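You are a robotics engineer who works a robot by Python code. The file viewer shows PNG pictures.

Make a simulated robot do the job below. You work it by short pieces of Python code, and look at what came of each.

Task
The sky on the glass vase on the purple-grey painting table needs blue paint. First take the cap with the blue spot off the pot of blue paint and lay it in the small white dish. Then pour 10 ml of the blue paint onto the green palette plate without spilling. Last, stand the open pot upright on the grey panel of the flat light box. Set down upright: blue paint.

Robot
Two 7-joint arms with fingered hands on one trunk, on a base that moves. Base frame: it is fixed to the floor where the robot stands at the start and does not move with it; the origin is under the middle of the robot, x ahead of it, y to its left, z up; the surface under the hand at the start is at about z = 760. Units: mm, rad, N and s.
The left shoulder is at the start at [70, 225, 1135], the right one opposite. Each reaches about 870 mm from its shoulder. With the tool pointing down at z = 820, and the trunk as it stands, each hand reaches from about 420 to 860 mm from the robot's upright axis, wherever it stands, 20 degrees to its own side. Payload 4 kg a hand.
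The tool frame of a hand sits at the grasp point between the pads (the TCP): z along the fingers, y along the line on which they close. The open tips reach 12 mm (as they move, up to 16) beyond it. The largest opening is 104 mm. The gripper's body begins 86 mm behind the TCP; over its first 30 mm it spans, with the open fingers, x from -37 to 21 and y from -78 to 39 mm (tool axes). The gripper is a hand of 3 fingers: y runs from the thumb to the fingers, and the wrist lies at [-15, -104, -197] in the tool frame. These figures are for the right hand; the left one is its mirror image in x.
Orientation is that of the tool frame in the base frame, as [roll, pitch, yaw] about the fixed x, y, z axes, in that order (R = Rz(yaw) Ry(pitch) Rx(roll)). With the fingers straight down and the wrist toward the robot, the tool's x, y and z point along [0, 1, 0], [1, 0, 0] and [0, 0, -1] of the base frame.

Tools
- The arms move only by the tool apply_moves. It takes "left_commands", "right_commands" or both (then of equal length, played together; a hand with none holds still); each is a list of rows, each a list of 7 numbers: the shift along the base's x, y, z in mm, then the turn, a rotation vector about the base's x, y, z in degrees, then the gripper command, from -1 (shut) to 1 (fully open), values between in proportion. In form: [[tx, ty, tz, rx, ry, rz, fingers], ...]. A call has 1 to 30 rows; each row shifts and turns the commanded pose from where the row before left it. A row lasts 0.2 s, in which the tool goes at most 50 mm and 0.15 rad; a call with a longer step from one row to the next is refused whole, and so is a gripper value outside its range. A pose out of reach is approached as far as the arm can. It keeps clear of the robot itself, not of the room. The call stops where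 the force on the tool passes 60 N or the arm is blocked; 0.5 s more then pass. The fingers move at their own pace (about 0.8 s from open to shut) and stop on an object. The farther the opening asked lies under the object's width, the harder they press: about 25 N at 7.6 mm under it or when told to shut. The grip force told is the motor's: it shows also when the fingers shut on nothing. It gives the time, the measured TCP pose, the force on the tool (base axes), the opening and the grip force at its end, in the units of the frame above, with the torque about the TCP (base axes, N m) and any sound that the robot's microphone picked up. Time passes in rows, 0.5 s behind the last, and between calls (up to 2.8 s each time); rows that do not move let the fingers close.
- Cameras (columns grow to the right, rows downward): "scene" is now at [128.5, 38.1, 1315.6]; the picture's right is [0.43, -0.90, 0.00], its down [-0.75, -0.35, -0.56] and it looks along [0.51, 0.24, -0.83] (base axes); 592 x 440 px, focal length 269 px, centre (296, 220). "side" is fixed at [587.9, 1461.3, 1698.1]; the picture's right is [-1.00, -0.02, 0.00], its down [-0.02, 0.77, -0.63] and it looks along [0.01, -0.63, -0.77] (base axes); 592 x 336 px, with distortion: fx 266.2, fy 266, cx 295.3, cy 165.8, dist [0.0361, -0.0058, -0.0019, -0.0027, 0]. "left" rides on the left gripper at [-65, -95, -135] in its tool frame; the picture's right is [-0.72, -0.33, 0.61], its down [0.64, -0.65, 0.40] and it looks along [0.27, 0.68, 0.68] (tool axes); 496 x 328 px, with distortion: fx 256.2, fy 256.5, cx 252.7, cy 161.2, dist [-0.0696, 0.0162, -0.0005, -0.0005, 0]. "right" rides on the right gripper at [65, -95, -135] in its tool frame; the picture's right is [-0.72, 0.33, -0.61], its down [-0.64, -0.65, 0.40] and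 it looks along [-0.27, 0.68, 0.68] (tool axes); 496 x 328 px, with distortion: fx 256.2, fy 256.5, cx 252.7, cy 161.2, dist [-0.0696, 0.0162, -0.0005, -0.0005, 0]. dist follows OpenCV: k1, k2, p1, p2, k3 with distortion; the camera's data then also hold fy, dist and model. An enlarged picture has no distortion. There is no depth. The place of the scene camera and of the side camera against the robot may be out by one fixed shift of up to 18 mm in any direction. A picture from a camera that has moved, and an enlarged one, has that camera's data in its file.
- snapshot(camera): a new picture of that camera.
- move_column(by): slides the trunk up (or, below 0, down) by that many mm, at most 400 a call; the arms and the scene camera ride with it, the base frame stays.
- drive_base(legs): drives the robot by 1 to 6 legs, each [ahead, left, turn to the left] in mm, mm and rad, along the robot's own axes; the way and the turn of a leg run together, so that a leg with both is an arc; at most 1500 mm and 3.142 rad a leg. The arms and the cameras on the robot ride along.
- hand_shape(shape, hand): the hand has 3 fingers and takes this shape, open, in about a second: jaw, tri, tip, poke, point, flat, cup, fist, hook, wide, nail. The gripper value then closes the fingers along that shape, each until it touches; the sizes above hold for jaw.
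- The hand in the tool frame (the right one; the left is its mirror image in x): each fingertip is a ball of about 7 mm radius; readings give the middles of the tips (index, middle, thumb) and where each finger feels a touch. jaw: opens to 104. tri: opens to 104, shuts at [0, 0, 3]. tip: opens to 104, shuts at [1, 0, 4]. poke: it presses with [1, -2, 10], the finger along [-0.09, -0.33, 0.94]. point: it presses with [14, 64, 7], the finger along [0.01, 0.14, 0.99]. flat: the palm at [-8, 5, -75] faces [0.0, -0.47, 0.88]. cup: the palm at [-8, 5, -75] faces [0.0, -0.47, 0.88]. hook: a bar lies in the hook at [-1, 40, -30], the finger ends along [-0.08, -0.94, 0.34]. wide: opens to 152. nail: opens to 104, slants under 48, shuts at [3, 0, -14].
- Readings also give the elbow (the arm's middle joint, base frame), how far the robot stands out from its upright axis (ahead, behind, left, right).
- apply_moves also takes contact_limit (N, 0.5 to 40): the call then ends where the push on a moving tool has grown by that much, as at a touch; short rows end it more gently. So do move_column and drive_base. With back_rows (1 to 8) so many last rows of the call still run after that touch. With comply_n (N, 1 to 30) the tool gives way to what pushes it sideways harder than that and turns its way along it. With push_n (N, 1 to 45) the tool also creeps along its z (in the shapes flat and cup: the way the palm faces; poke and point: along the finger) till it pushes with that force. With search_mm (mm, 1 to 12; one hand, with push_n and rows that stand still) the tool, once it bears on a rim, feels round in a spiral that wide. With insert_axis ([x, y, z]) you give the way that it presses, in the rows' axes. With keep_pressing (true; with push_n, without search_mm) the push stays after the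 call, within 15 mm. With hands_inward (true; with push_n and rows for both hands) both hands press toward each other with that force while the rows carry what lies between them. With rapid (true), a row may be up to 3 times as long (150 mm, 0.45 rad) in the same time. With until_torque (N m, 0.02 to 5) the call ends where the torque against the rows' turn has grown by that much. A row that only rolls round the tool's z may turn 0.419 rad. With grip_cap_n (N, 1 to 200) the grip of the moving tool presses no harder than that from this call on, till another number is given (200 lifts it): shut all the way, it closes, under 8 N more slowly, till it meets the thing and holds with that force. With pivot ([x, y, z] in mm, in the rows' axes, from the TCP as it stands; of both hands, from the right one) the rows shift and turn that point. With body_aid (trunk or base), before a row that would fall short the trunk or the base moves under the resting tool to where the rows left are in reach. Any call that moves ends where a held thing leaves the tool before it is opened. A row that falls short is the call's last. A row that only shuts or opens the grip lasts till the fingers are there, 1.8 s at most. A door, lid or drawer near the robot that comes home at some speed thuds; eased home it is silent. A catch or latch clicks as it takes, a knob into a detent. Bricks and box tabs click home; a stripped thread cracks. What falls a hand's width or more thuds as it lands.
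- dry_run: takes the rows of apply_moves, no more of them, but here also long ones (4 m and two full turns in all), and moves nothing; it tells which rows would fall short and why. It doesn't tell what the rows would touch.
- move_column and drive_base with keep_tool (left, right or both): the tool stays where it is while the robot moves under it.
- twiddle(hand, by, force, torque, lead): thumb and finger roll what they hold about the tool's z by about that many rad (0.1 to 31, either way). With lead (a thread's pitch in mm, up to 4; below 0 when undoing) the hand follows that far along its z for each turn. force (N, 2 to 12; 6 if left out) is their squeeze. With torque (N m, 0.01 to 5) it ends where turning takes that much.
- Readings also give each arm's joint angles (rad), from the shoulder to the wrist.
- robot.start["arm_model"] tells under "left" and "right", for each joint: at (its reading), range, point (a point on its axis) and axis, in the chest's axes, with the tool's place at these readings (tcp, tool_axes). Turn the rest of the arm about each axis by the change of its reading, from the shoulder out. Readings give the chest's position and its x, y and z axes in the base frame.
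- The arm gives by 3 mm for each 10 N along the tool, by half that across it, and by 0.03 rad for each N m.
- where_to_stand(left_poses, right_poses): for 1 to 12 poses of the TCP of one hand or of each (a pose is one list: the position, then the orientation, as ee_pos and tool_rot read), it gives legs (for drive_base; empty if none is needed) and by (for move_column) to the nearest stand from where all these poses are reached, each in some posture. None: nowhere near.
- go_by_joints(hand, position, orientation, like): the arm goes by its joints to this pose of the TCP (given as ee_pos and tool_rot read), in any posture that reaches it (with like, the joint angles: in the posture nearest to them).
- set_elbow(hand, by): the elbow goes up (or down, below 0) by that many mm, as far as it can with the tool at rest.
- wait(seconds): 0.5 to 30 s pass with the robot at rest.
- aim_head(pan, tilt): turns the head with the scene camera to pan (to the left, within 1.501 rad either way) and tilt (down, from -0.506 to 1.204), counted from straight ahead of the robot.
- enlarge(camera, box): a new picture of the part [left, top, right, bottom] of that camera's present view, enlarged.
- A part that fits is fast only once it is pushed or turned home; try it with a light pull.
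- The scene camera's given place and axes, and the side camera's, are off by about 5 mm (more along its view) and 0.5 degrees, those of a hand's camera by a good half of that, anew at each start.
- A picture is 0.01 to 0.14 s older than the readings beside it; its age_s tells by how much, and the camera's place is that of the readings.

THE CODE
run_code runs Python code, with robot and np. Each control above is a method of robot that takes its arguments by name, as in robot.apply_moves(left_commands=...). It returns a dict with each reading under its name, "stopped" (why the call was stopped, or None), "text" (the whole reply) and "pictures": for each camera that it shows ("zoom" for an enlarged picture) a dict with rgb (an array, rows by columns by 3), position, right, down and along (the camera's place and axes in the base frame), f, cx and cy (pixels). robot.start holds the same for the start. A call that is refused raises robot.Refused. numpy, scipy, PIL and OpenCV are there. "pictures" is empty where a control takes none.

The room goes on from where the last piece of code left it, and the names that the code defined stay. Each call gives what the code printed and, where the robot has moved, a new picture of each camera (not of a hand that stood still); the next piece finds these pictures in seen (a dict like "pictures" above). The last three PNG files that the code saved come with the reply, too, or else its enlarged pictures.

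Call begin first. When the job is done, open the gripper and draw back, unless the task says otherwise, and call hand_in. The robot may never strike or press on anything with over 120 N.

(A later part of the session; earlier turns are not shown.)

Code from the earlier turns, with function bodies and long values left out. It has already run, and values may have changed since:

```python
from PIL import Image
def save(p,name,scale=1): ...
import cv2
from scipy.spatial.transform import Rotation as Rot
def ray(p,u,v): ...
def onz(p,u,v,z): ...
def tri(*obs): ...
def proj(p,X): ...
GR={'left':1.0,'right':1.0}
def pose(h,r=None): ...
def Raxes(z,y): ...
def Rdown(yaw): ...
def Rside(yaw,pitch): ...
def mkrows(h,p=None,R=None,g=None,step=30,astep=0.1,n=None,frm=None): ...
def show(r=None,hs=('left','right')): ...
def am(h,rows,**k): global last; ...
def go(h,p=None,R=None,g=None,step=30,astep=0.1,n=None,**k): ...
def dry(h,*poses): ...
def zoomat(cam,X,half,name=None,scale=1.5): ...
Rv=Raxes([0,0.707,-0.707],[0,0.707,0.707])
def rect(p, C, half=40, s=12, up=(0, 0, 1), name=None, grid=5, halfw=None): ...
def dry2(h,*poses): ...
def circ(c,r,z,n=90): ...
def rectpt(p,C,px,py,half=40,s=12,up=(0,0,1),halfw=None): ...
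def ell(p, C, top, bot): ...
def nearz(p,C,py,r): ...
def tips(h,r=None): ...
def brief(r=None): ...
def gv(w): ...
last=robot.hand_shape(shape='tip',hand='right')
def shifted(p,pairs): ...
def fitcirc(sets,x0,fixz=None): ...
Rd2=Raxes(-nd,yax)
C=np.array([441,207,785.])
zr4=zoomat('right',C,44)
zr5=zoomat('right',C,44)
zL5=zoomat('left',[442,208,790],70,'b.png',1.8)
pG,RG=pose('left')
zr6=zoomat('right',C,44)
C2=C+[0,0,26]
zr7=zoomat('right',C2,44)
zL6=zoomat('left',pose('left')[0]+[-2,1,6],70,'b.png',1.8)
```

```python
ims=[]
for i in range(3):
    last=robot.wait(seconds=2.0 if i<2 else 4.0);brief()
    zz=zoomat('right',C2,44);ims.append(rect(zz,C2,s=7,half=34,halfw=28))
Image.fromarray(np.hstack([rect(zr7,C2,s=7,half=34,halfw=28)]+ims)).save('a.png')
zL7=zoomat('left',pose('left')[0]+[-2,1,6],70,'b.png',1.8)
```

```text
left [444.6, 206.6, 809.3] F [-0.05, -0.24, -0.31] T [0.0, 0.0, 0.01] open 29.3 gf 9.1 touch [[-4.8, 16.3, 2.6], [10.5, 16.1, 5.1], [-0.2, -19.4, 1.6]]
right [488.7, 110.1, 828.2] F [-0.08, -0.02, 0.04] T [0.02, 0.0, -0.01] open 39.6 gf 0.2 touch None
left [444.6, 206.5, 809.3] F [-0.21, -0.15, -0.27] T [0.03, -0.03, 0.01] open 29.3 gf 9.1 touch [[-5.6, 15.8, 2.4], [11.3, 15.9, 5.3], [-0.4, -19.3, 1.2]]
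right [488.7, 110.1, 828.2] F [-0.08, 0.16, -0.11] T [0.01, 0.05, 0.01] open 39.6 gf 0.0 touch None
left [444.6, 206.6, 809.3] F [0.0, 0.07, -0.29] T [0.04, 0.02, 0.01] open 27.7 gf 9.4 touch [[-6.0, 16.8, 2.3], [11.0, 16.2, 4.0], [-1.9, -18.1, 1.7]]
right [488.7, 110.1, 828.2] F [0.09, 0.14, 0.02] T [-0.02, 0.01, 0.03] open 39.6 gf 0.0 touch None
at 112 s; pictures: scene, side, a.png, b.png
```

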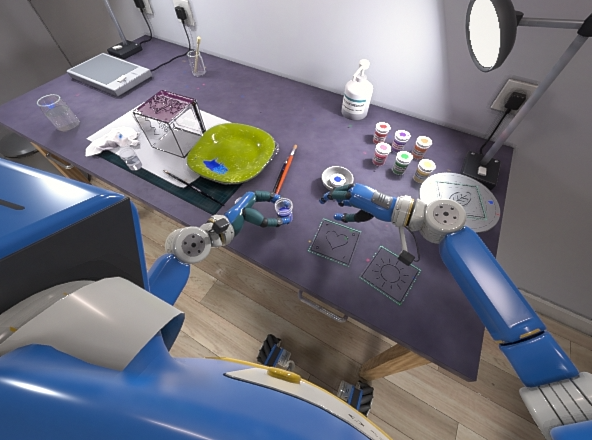

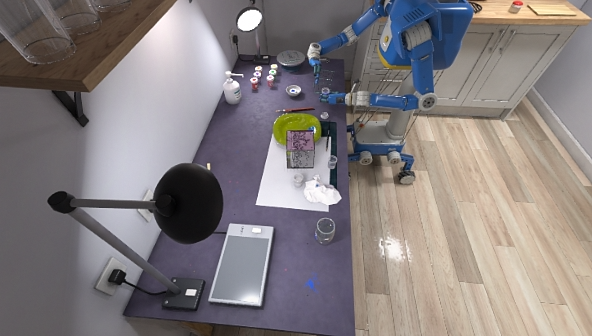

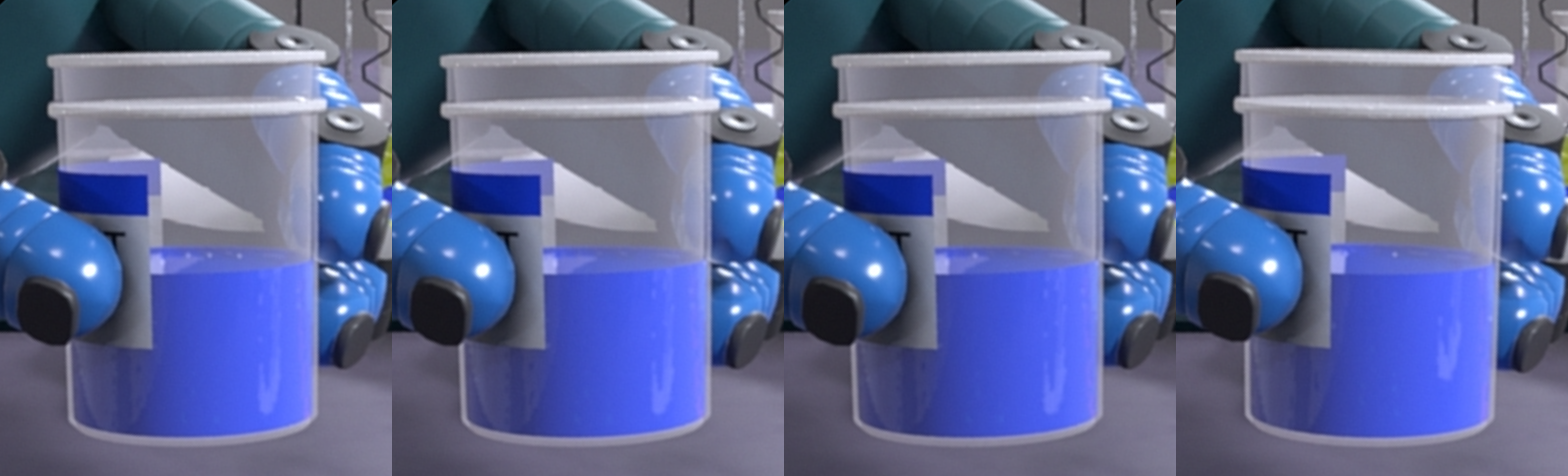

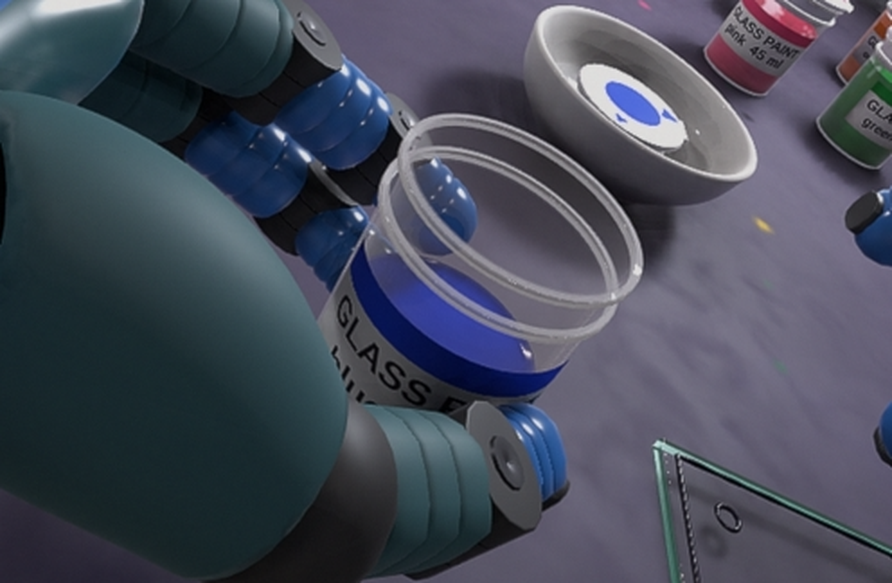

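```python
from scipy.ndimage import map_coordinates, gaussian_filter
from scipy.optimize import minimize
def ringpts(c,a,r,h,n=120):
    a=a/np.linalg.norm(a);u=np.cross(a,[0.3,0.5,0.11]);u/=np.linalg.norm(u);v=np.cross(a,u)
    t=np.linspace(0,2*np.pi,n,endpoint=False)[:,None]
    return c+a*h+r*(u*np.cos(t)+v*np.sin(t))
RR_=19.35;HB=-7.2
def potfit(p,c0,a0,name=None,sigs=(5,3,1.5),free_r=False):
    g=np.asarray(p['rgb']).astype(float).min(axis=2)
    a0=np.array(a0,float);a0/=np.linalg.norm(a0);u=np.cross(a0,[0.3,0.5,0.11]);u/=np.linalg.norm(u);v=np.cross(a0,u)
    def par(x): 
        a=a0+(u*x[3]+v*x[4])/30;return np.array(c0)+x[:3],a/np.linalg.norm(a),HB+(x[5] if free_r else 0)
    x=np.zeros(6 if free_r else 5)
    for s in sigs:
        rid=np.clip(gaussian_filter(g,s)-gaussian_filter(g,s*2.5+1),-25,25)
        def f(x):
            c,a,hb=par(x);uv=proj(p,np.vstack([ringpts(c,a,RR_,0),ringpts(c,a,RR_,hb)]))-0.5
            return -map_coordinates(rid,[uv[:,1],uv[:,0]],order=1,mode='nearest').mean()
        r=minimize(f,x,method='Nelder-Mead',options=dict(initial_simplex=np.vstack([x,x+np.eye(len(x))*s*0.3]),xatol=0.01,fatol=1e-3,maxiter=3000));x=r.x
    c,a,hb=par(x)
    if name:
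        im=cv2.resize(np.asarray(p['rgb']).astype(np.uint8),None,fx=1.8,fy=1.8,interpolation=cv2.INTER_CUBIC)
        for q in proj(p,np.vstack([ringpts(c,a,RR_,0,40),ringpts(c,a,RR_,hb,40)]))*1.8: cv2.circle(im,(int(q[0]),int(q[1])),2,(255,0,0),-1)
        Image.fromarray(im).save(name)
    return c,a,-r.fun,hb
np.set_printoptions(precision=2)
c5,a5,s5,hb=potfit(zL5,[441,204.5,810.5],[0,0,1],'a.png',free_r=True);print(c5,np.degrees(a5[:2]),s5,hb)
c5,a5,s5,hb=potfit(zL5,c5,a5);print(c5,np.degrees(a5[:2]),s5,hb)
c6,a6,s6,_=potfit(zL6,c5+[-1,1.5,26],[-0.02,0.07,1]);print(c6,np.degrees(a6[:2]),s6)
c7,a7,s7,_=potfit(zL7,c6,a6,'b.png');print(c7,np.degrees(a7[:2]),s7)
print('right cam, free pot',potfit(zr5,[440,206,810.3],[0,0,1],'c.png',sigs=(3,1.5),free_r=True))
# volume model
zz_,xx_=np.meshgrid(np.linspace(0,51.6,517)[:-1]+0.05,np.linspace(-18.5,18.5,371),indexing='ij')
rin=lambda z:17.1+1.25*z/51.6
wid=2*np.sqrt(np.clip(rin(zz_)**2-xx_**2,0,None))
def Vrem(th,head=0):
    t=np.radians(th);h=zz_*np.cos(t)-xx_*np.sin(t);return (wid*(h<51.6*np.cos(t)-18.35*np.sin(t)+head)).sum()*0.01/1000
def Vdepth(d): return (wid*(zz_<d)).sum()*0.01/1000
print(Vdepth(21.7),Vdepth(11.3),Vdepth(51.6));print([(t,round(Vrem(t),1),round(Vrem(t,1.5),1)) for t in range(54,80,2)])
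```

```text
[437.1  204.36 812.6 ] [0.29 0.03] 20.87620395568028 -6.989454481412805
[437.79 204.11 812.21] [0.03 0.15] 20.743631840364916 -7.2
[437.35 207.28 838.57] [-0.51  4.27] 23.346058226098005
[438.97 206.47 838.91] [1.36 3.25] 22.879212909712933
right cam, free pot (array([440.44, 206.56, 810.29]), array([0.01, 0.03, 1.  ]), np.float64(22.498920137115697), np.float64(-6.926513983137862))
20.55345156454436 10.547711165847259 50.95100574929533
[(54, np.float64(25.5), np.float64(28.0)), (56, np.float64(23.7), np.float64(26.3)), (58, np.float64(21.7), np.float64(24.4)), (60, np.float64(19.7), np.float64(22.4)), (62, np.float64(17.8), np.float64(20.4)), (64, np.float64(15.9), np.float64(18.5)), (66, np.float64(14.0), np.float64(16.6)), (68, np.float64(12.2), np.float64(14.7)), (70, np.float64(10.5), np.float64(12.9)), (72, np.float64(8.9), np.float64(11.2)), (74, np.float64(7.4), np.float64(9.6)), (76, np.float64(6.0), np.float64(8.0)), (78, np.float64(4.6), np.float64(6.6))]
at 112 s; pictures: a.png, b.png, c.png
```

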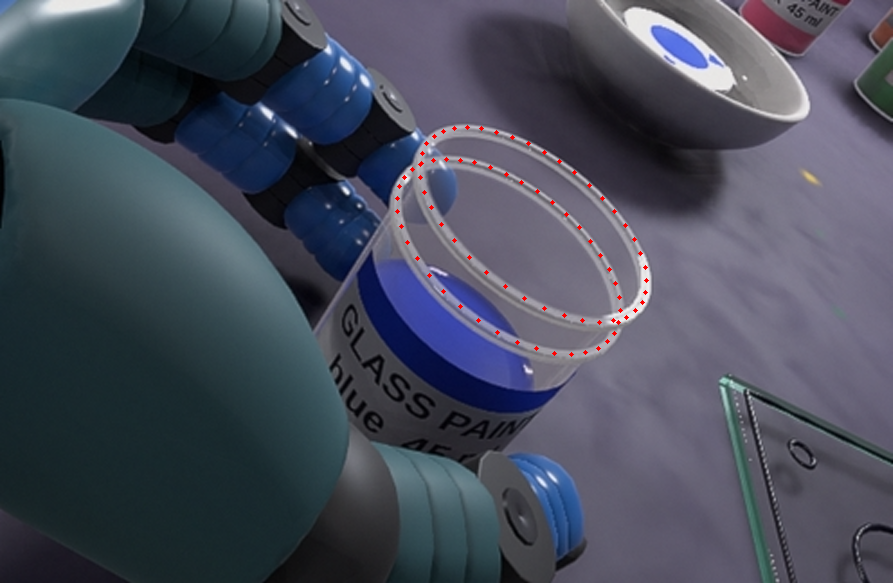

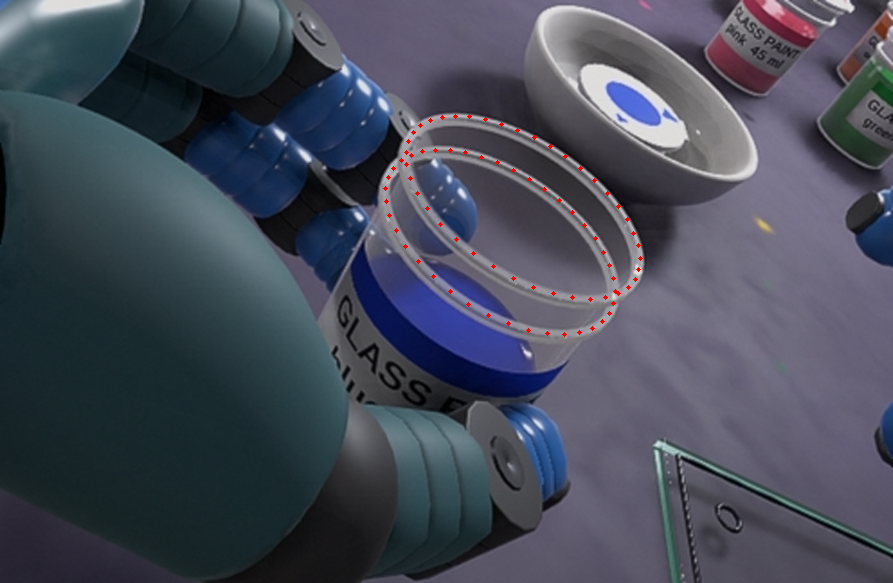

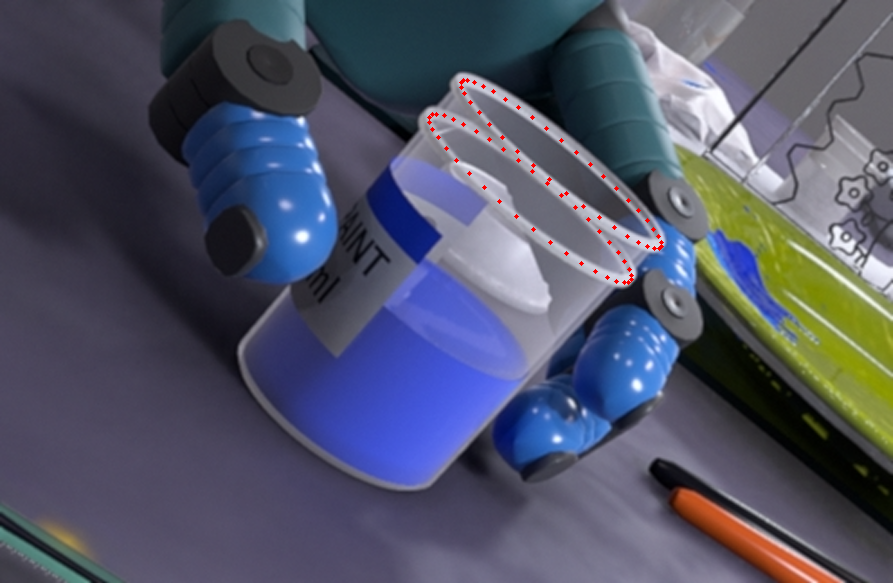

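```python
HB=-7.0
pL,RL=pose('left')
CORR=RL.inv().apply([5,-0.5,-2])
def potintool(name=None,guess=None):
    pL,RL=pose('left');g=guess or POTT
    c0=pL+RL.apply(g[0]-CORR);a0=RL.apply(g[1])
    p=zoomat('left',pL+RL.apply([-8,0,-2]),70)
    c,a,s,_=potfit(p,c0,a0,name)
    return (RL.inv().apply(c-pL)+CORR,RL.inv().apply(a)),s,p
POTT=(RL.inv().apply(c7-pL)+CORR,RL.inv().apply(a7))
POTT,s,_=potintool();print(POTT,s)
def potR(yaw,th):
    # tool orientation that tips the pot by th toward yaw
    f=np.array([np.cos(np.radians(yaw)),np.sin(np.radians(yaw)),0]);l=np.array([-f[1],f[0],0])
    R0=Rside(yaw,20);a=R0.apply(POTT[1]);ax=np.cross(a,[0,0,1]);R1=Rot.from_rotvec(ax/np.linalg.norm(ax)*np.arcsin(np.linalg.norm(ax)))*R0
    return Rot.from_rotvec(l*np.radians(th))*R1
def liptool(yaw):
    f=np.array([np.cos(np.radians(yaw)),np.sin(np.radians(yaw)),0]);return POTT[0]+potR(yaw,0).inv().apply(f*19.35)
def pourpose(yaw,th,L):
    R=potR(yaw,th);return np.array(L,float)-R.apply(liptool(yaw)),R
for yaw in(-30,-45,-60):
    print(yaw,dry2('left',([445,215,900],RL),pourpose(yaw,0,[590,410,920]),pourpose(yaw,45,[590,430,860]),pourpose(yaw,58,[590,440,810]),pourpose(yaw,78,[590,440,795])))
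zp1=zoomat('right',[590,460,775],62,'a.png',2)
zp2=zoomat('scene',[590,460,775],42,'b.png',1.7)
zp3=zoomat('side',[600,470,775],24,'c.png',1.7)
```

```text
(array([-26.03,  -1.22,  -9.74]), array([-0.93,  0.05, -0.37])) 23.487707372802227
-30 every row is in reach
-45 every row is in reach
-60 every row is in reach
at 112 s; pictures: scene, side, a.png, b.png, c.png
```

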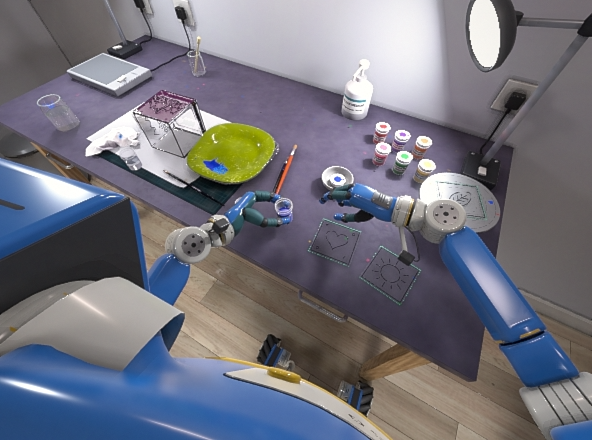

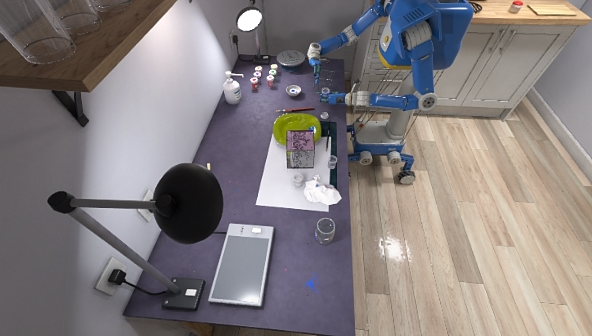

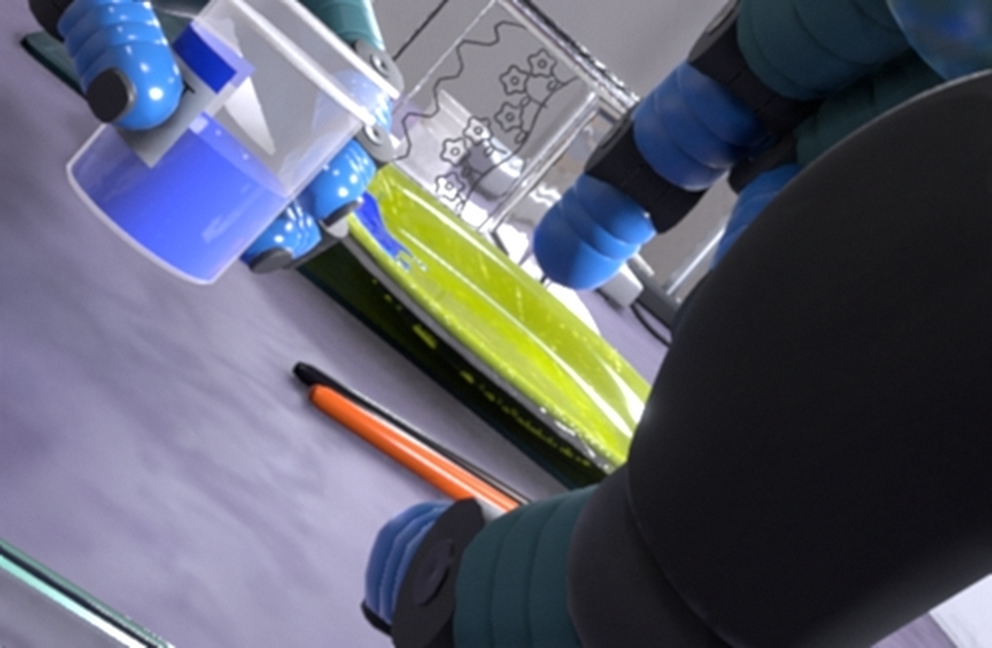

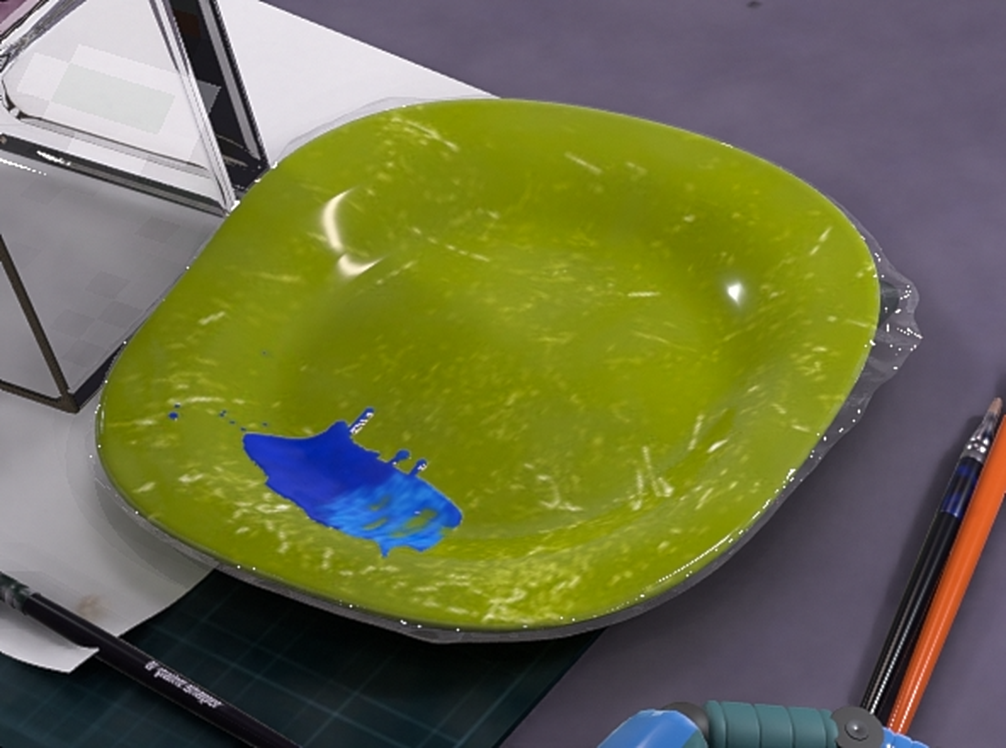

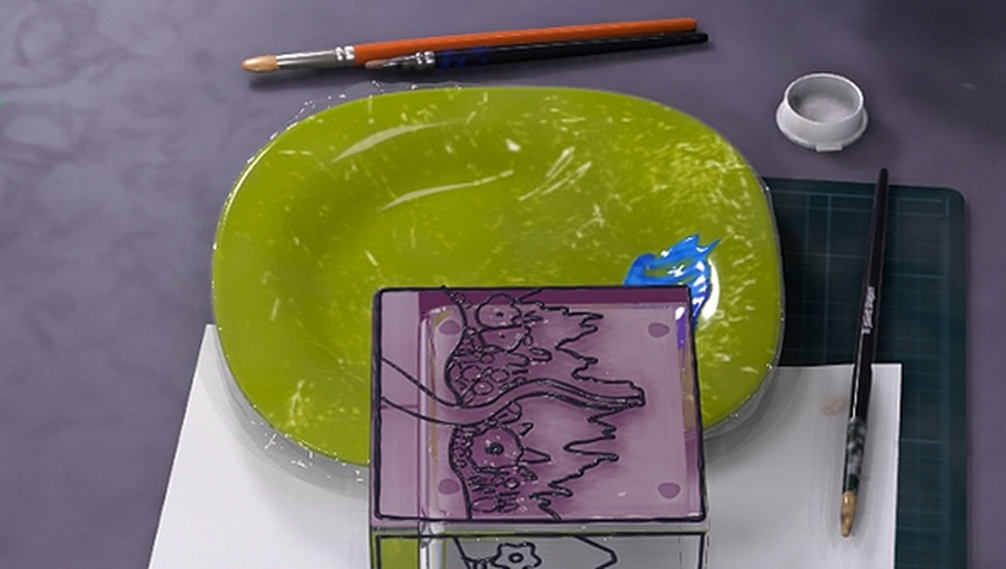

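```python
def off(p,d):
    q=dict(p);q['position']=np.array(p['position'])+d;return q
SC=np.array([-5,-6.5,0]);SD=np.array([-9.5,-12.5,0])
a_=off(zp2,SC);b_=off(zp3,SD)
for nm,u,v in [('smear tip',(385,556),(720,240)),('scratch floor',(640,294),(372,258)),('scratch2',(548,485),(598,215)),('scratch3',(655,470),(555,175)),('rim scratch',(815,250),(262,160)),('far scratch',(425,132),(297,400)),('brush',(994,400),(365,65))]:
    print(nm,tri((a_,u[0]/1.7,u[1]/1.7),(b_,v[0]/1.7,v[1]/1.7)))
print([onz(a_,u/1.7,v/1.7,785) for u,v in [(100,420),(210,555),(480,628),(740,530),(880,300),(780,168),(500,98),(260,180)]])
print([onz(b_,u/1.7,v/1.7,785) for u,v in [(215,270),(280,140),(500,87),(720,135),(780,270),(735,405),(290,432)]])
print('well',[onz(a_,u/1.7,v/1.7,768) for u,v in [(330,340),(430,245),(600,255),(720,350),(680,470),(500,515)]])
```

```text
smear tip (array([497.77, 437.01, 780.36]), [0.3, 0.3])
scratch floor (array([646.8 , 437.98, 767.26]), [0.7, 0.7])
scratch2 (array([550.16, 413.59, 772.85]), [0.3, 0.3])
scratch3 (array([569.72, 386.71, 772.41]), [1.1, 1.1])
rim scratch (array([692.64, 389.84, 774.52]), [6.7, 6.7])
far scratch (array([672.89, 539.27, 782.33]), [0.2, 0.2])
brush (array([655.28, 306.73, 764.64]), [1.6, 1.6])
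[array([505.01, 548.73, 785.  ]), array([472.03, 481.7 , 785.  ]), array([481.87, 391.44, 785.  ]), array([549.45, 341.62, 785.  ]), array([660.2 , 351.62, 785.  ]), array([705.64, 414.55, 785.  ]), array([697.28, 523.34, 785.  ]), array([623.79, 573.41, 785.  ])]
[array([711.95, 465.63, 785.  ]), array([689.77, 381.93, 785.  ]), array([593.94, 343.82, 785.  ]), array([496.67, 374.02, 785.  ]), array([473.54, 459.98, 785.  ]), array([494.79, 540.42, 785.  ]), array([674.49, 559.94, 785.  ])]
well [array([581.14, 519.72, 768.  ]), array([636.11, 516.51, 768.  ]), array([656.73, 460.36, 768.  ]), array([632.6 , 398.79, 768.  ]), array([578.08, 382.23, 768.  ]), array([536.49, 423.63, 768.  ])]
at 112 s; pictures: none, as the robot has not moved
```

```python
YAW=-45
def follow(h,poses,**k):
    rows=[];frm=pose(h)
    for p,R in poses:
        rows+=mkrows(h,p,R,frm=frm,step=k.get('step',20),astep=k.get('astep',0.08));frm=(np.array(p,float),R)
    return am(h,rows,**{a:b for a,b in k.items() if a not in('step','astep')})
def ease(h,p,R,n,**k):
    p0,R0=pose(h);rv=(R*R0.inv()).as_rotvec();s=(1-np.cos(np.linspace(0,np.pi,n+1)))/2
    rows=[[*((np.array(p)-p0)*d),*(np.degrees(rv)*d),GR[h]] for d in np.diff(s)]
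    return am(h,[[float(x) for x in r] for r in rows],**k)
LM=[590,390,890]
pM,RM=pourpose(YAW,0,LM);print(pM)
Rv2=Rot.from_euler('z',-15,degrees=True)*Rv
print(dry2('right',([500,130,870],Rv),([560,235,855],Rv2)))
ease('left',[455,235,870],potR(-58,0),8)
ease('left',pM,RM,14)
show(hs=['left'])
go('right',[500,130,870],Rv);go('right',[560,235,855],Rv2,step=20)
show(hs=['right'])
POTT,s,_=potintool('b.png');print(POTT,s)
def potnow():
    pL,RL=pose('left');return pL+RL.apply(POTT[0]),RL.apply(POTT[1])
c,a=potnow();print(c,np.degrees(a[:2]))
zm0=zoomat('right',c-a*26,34);im=rect(zm0,c-a*26,name='a.png',half=36)
```

```text
[577.7  406.08 862.32]
every row is in reach
t 118.1 stopped None
  left [578.6, 405.6, 862.2] [3.009, 1.178, 2.233] F [0.0, 0.3, -0.3] T [0.05, 0.02, 0.0] open 29.4 gf 9.1 q [-0.084, 0.422, 0.389, 1.831, 1.004, -0.688, 0.737] elb [69.6, 365.0, 847.9]
t 121.1 stopped None
  right [561.0, 236.7, 854.7] [2.36, -0.005, 2.884] F [-0.3, 0.2, -0.6] T [0.01, 0.01, 0.0] open 39.6 gf 0.0 q [0.759, 0.164, -0.827, 1.302, 1.681, -0.443, -1.018] elb [314.3, -221.5, 918.0]
(array([-23.17,   4.02,  -3.27]), array([-0.94,  0.15, -0.31])) 16.415558746255307
[584.71 403.54 885.15] [6.96 1.01]
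at 121 s; pictures: scene, right, left, side, b.png, a.png
```

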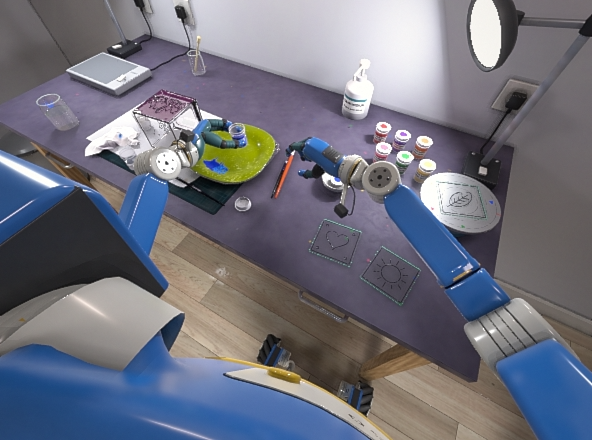

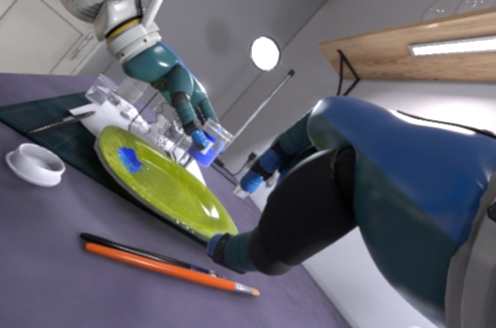

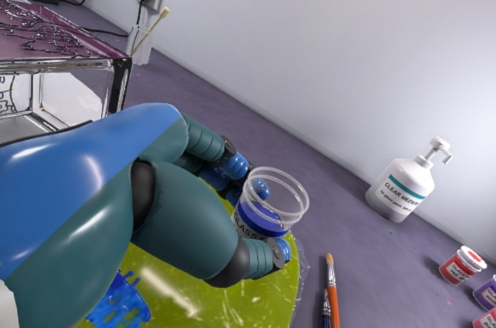

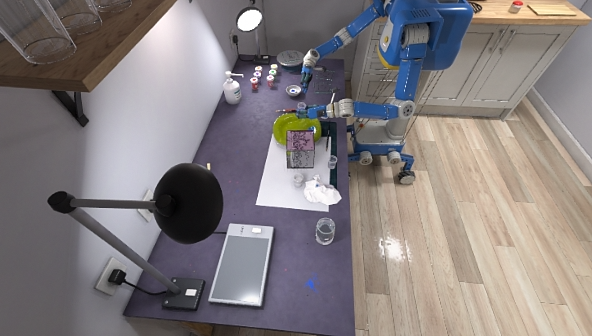

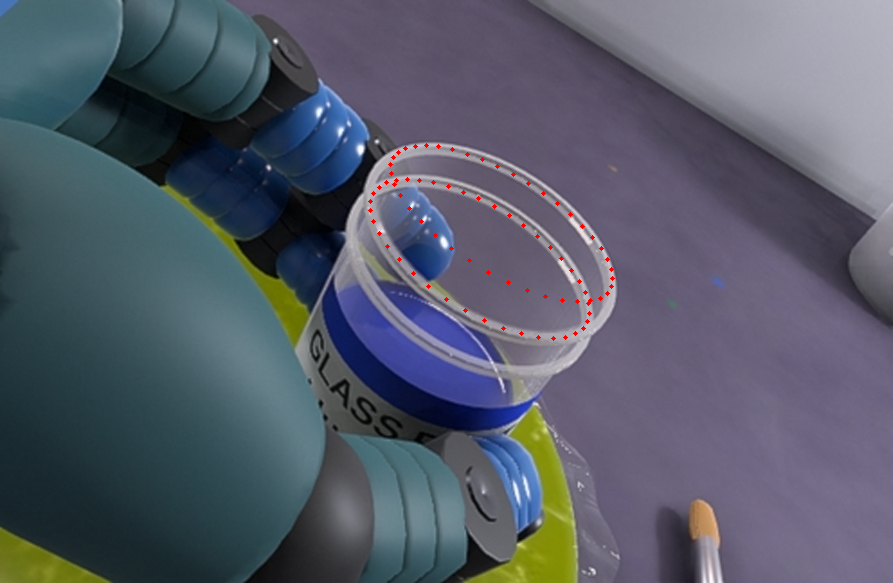

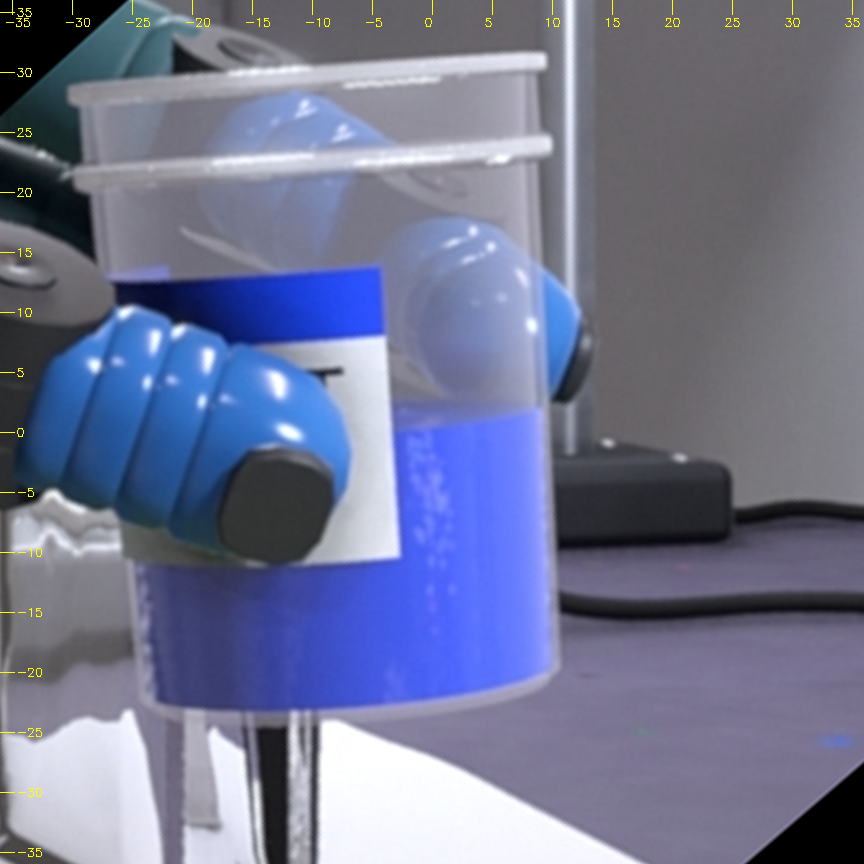

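```python
GOOD=(RL.inv().apply(c6-pL)+CORR,RL.inv().apply(a6)) if False else None
BASE=(np.array([-26.03,-1.22,-9.74]),np.array([-0.93,0.05,-0.37]))
def potintool(name=None,guess=None):
    pL,RL=pose('left');g=guess or BASE
    p=zoomat('left',pL+RL.apply([-8,0,-2]),70)
    best=None
    for dz,dy in ((0,0),(-3,0),(-3,-2),(0,-3),(2,0)):
        c0=pL+RL.apply(g[0]-CORR+[0,dy,dz]);a0=RL.apply(g[1]+np.array([0,dy,dz])/40)
        r=potfit(p,c0,a0,sigs=(4,1.5))
        if best is None or r[2]>best[2]: best=r
    c,a,s,_=potfit(p,best[0],best[1],name,sigs=(1.5,))
    return (RL.inv().apply(c-pL)+CORR,RL.inv().apply(a)),s,p
import time
t0=time.time()
POTT,s,_=potintool('b.png');print(POTT,s,time.time()-t0)
c,a=potnow();print(c,np.degrees(a[:2]))
for i in range(3):
    last=robot.wait(seconds=4.0);brief()
    POTT,s,_=potintool();c,a=potnow();print(POTT,s,c,np.degrees(a[:2]))
```

```text
(array([-23.24,  -2.68, -10.79]), array([-0.9 ,  0.02, -0.43])) 21.923365975275022 4.750669240951538
[574.97 403.61 887.73] [-3.33  0.95]
left [578.6, 405.6, 862.2] F [0.03, 0.02, -0.3] T [0.01, 0.0, 0.01] open 29.5 gf 9.2 touch [[-5.2, 15.6, 2.0], [10.1, 17.1, 5.1], [-0.6, -17.9, 2.3]]
right [560.9, 236.4, 854.5] F [0.02, -0.06, 0.04] T [0.02, 0.0, 0.01] open 39.6 gf 0.1 touch None
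(array([-23.31,  -1.58, -10.72]), array([-0.9 ,  0.03, -0.43])) 22.5055364888951 [575.81 404.32 887.73] [-3.05  1.75]
left [578.6, 405.6, 862.2] F [-0.05, 0.02, -0.29] T [0.0, 0.01, -0.01] open 29.5 gf 9.0 touch [[-5.1, 16.2, 1.3], [9.8, 17.4, 4.9], [-0.3, -18.3, 1.8]]
right [560.9, 236.4, 854.5] F [0.1, 0.05, 0.04] T [-0.01, 0.0, -0.01] open 39.6 gf 0.0 touch None
(array([-23.34,  -1.65, -10.65]), array([-0.9 ,  0.03, -0.43])) 22.8060531542882 [575.82 404.22 887.72] [-3.09  1.77]
left [578.6, 405.6, 862.2] F [-0.03, -0.03, -0.4] T [0.03, 0.01, 0.02] open 29.3 gf 9.3 touch [[-6.0, 16.3, 2.2], [10.5, 15.6, 5.2], [0.2, -18.2, 2.3]]
right [560.9, 236.5, 854.5] F [0.04, 0.0, -0.08] T [0.0, 0.0, 0.0] open 39.6 gf 0.1 touch None
(array([-23.85,  -1.68, -10.41]), array([-0.91,  0.05, -0.41])) 21.777570847867786 [576.08 403.88 888.09] [-1.67  1.29]
at 133 s; pictures: scene, side, b.png
```

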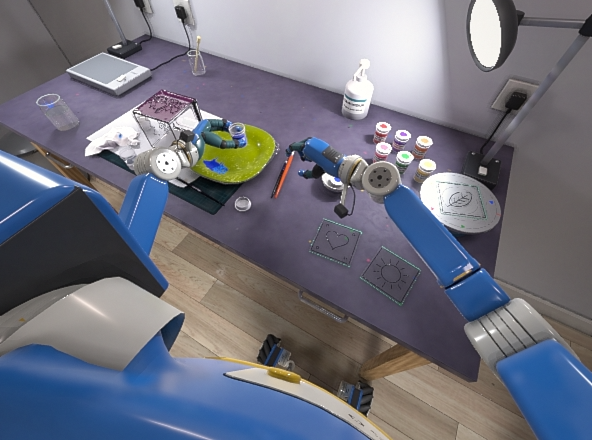

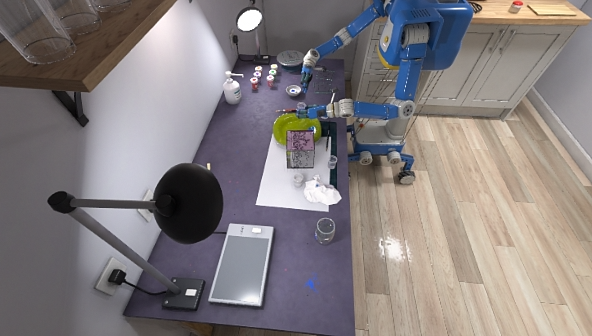

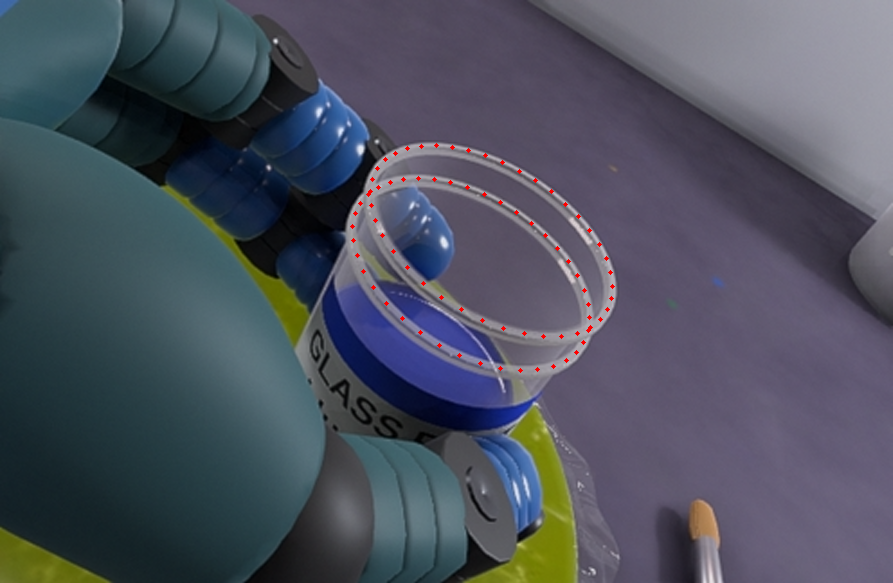

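```python
POTT=(np.array([-24.0,-1.6,-10.5]),np.array([-0.91,0.04,-0.41])/np.linalg.norm([-0.91,0.04,-0.41]))
last=robot.wait(seconds=25);W0=last['left_mean force'];print('weight before',W0)
def tilt():
    c,a=potnow();th=np.degrees(np.arccos(a[2]));f=np.array([a[0],a[1],0]);f/=np.linalg.norm(f)
    rad=np.cross(np.cross(a,f),a);rad/=np.linalg.norm(rad)
    lip=c+rad*19.35;low=c-a*52+rad*18
    return dict(th=round(th,2),az=round(np.degrees(np.arctan2(a[1],a[0])),1),lip=lip,low=low)
ease('left',*pourpose(YAW,30,[598,425,855]),12)
ease('left',*pourpose(YAW,50,[600,445,818]),12)
show(hs=['left'])
PT0=POTT
POTT,s,_=potintool('b.png');print(POTT,s,tilt())
c,a=potnow()
zq=zoomat('right',c-a*20-[0,0,10],42);im=rect(zq,c-a*20-[0,0,10],name='a.png',half=50,s=8)
zq2=zoomat('side',c,20,'c.png')
```

```text
weight before [0.03, 0.04, -0.31]
t 163.6 stopped None
  left [577.6, 470.5, 815.9] [3.114, 0.273, 2.315] F [0.3, -0.3, -0.6] T [0.0, 0.01, -0.02] open 29.1 gf 9.2 q [0.138, 0.735, 0.148, 1.758, 0.435, -1.292, 0.887] elb [142.6, 443.3, 906.4]
(array([-24.58,  -2.84, -10.03]), array([-0.9 ,  0.03, -0.43])) 24.958208419911287 {'th': np.float64(48.85), 'az': np.float64(-46.1), 'lip': array([598.35, 443.78, 817.53]), 'low': array([570.58, 472.63, 784.33])}
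at 164 s; pictures: scene, left, side, b.png, a.png, c.png
```

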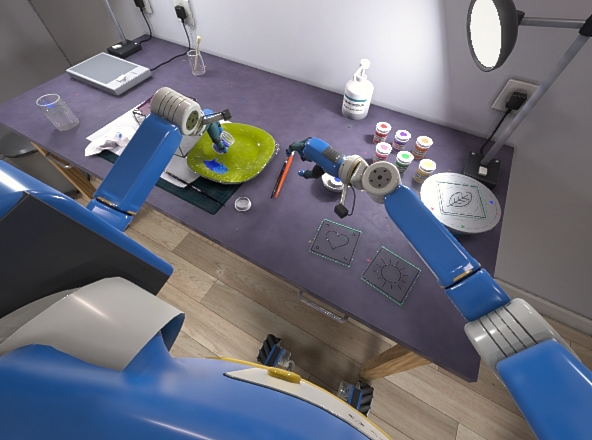

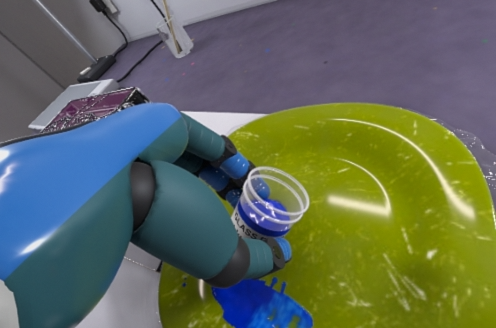

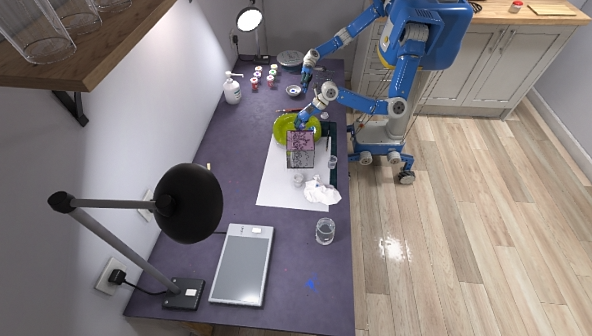

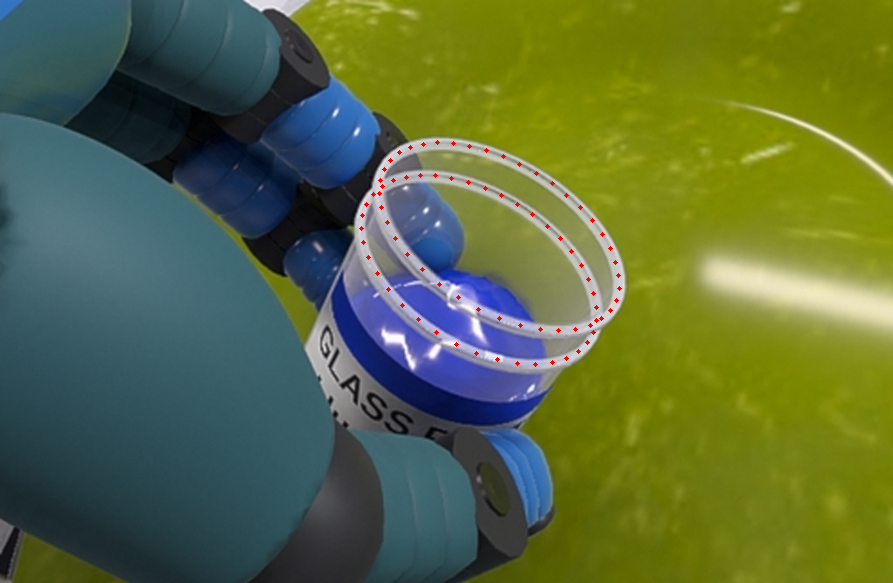

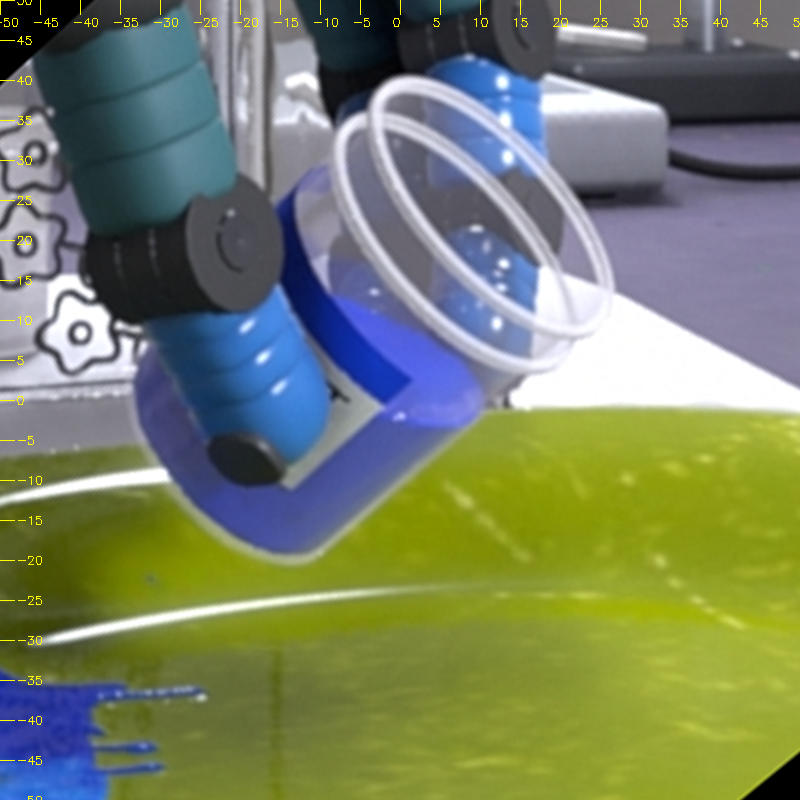

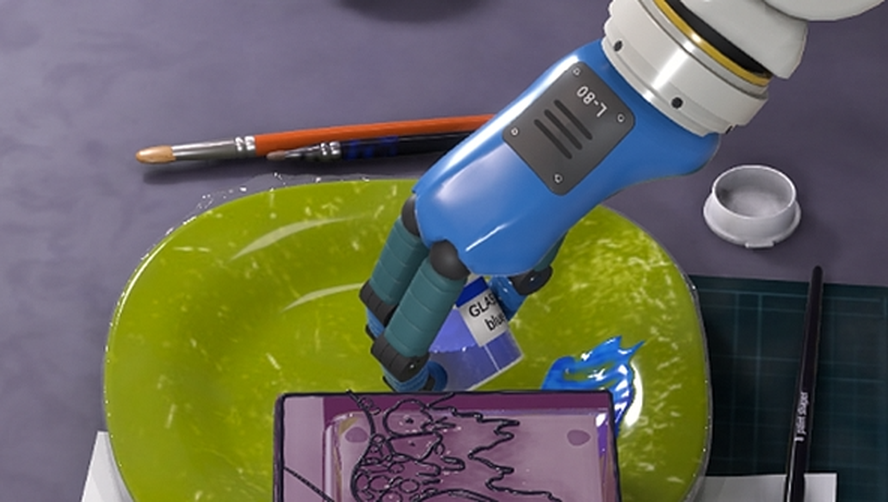

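```python
lax=np.array([np.cos(np.radians(YAW+90)),np.sin(np.radians(YAW+90)),0])
def tip(dth,n,dz=0,hold=0):
    T=tilt();pL,_=pose('left');piv=[float(x) for x in T['lip']-pL]
    rows=[[0,0,float(dz/n),*map(float,lax*dth/n),-1]]*n+[[0,0,0,0,0,0,-1]]*hold
    return am('left',rows,pivot=piv)
def look(fit=True):
    global POTT
    pl=None
    if fit:
        P,s,pl=potintool()
        if s>18: POTT=P
        print('t',last['t'],'fit',round(s,1),P[1],{k:(float(v) if np.ndim(v)==0 else v.round(1).tolist()) for k,v in tilt().items()},'open',last['left_opening'])
    Cq=np.array([590,455,797.])
    zq=zoomat('right',Cq,42)
    return rect(zq,Cq,half=45,halfw=45,s=6),pl,zq
i0,_,_=look()
last=robot.wait(seconds=4)
i1,_,_=look()
tip(7,7,dz=-6,hold=3)
i2,pl,_=look()
last=robot.wait(seconds=4)
i3,pl,_=look();save(pl,'b.png',1.8)
Image.fromarray(np.vstack([np.hstack([i0,i1]),np.hstack([i2,i3])])).save('a.png')
```

```text
t 163.6 fit 24.9 [-0.91  0.04 -0.42] {'th': 49.56, 'az': -45.4, 'lip': [597.9, 443.6, 818.2], 'low': [569.5, 472.4, 785.5]} open 29.1
t 167.8 fit 24.9 [-0.91  0.04 -0.42] {'th': 49.38, 'az': -45.0, 'lip': [597.9, 443.5, 818.5], 'low': [569.4, 472.1, 785.6]} open 29.1
t 169.9 fit 24.8 [-0.91  0.04 -0.42] {'th': 56.36, 'az': -45.1, 'lip': [598.2, 444.3, 811.0], 'low': [567.2, 475.5, 783.3]} open 29.1
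t 174.1 fit 24.8 [-0.91  0.05 -0.42] {'th': 56.53, 'az': -44.7, 'lip': [598.0, 444.1, 811.6], 'low': [566.6, 475.2, 784.0]} open 29.1
at 174 s; pictures: scene, left, side, b.png, a.png
```

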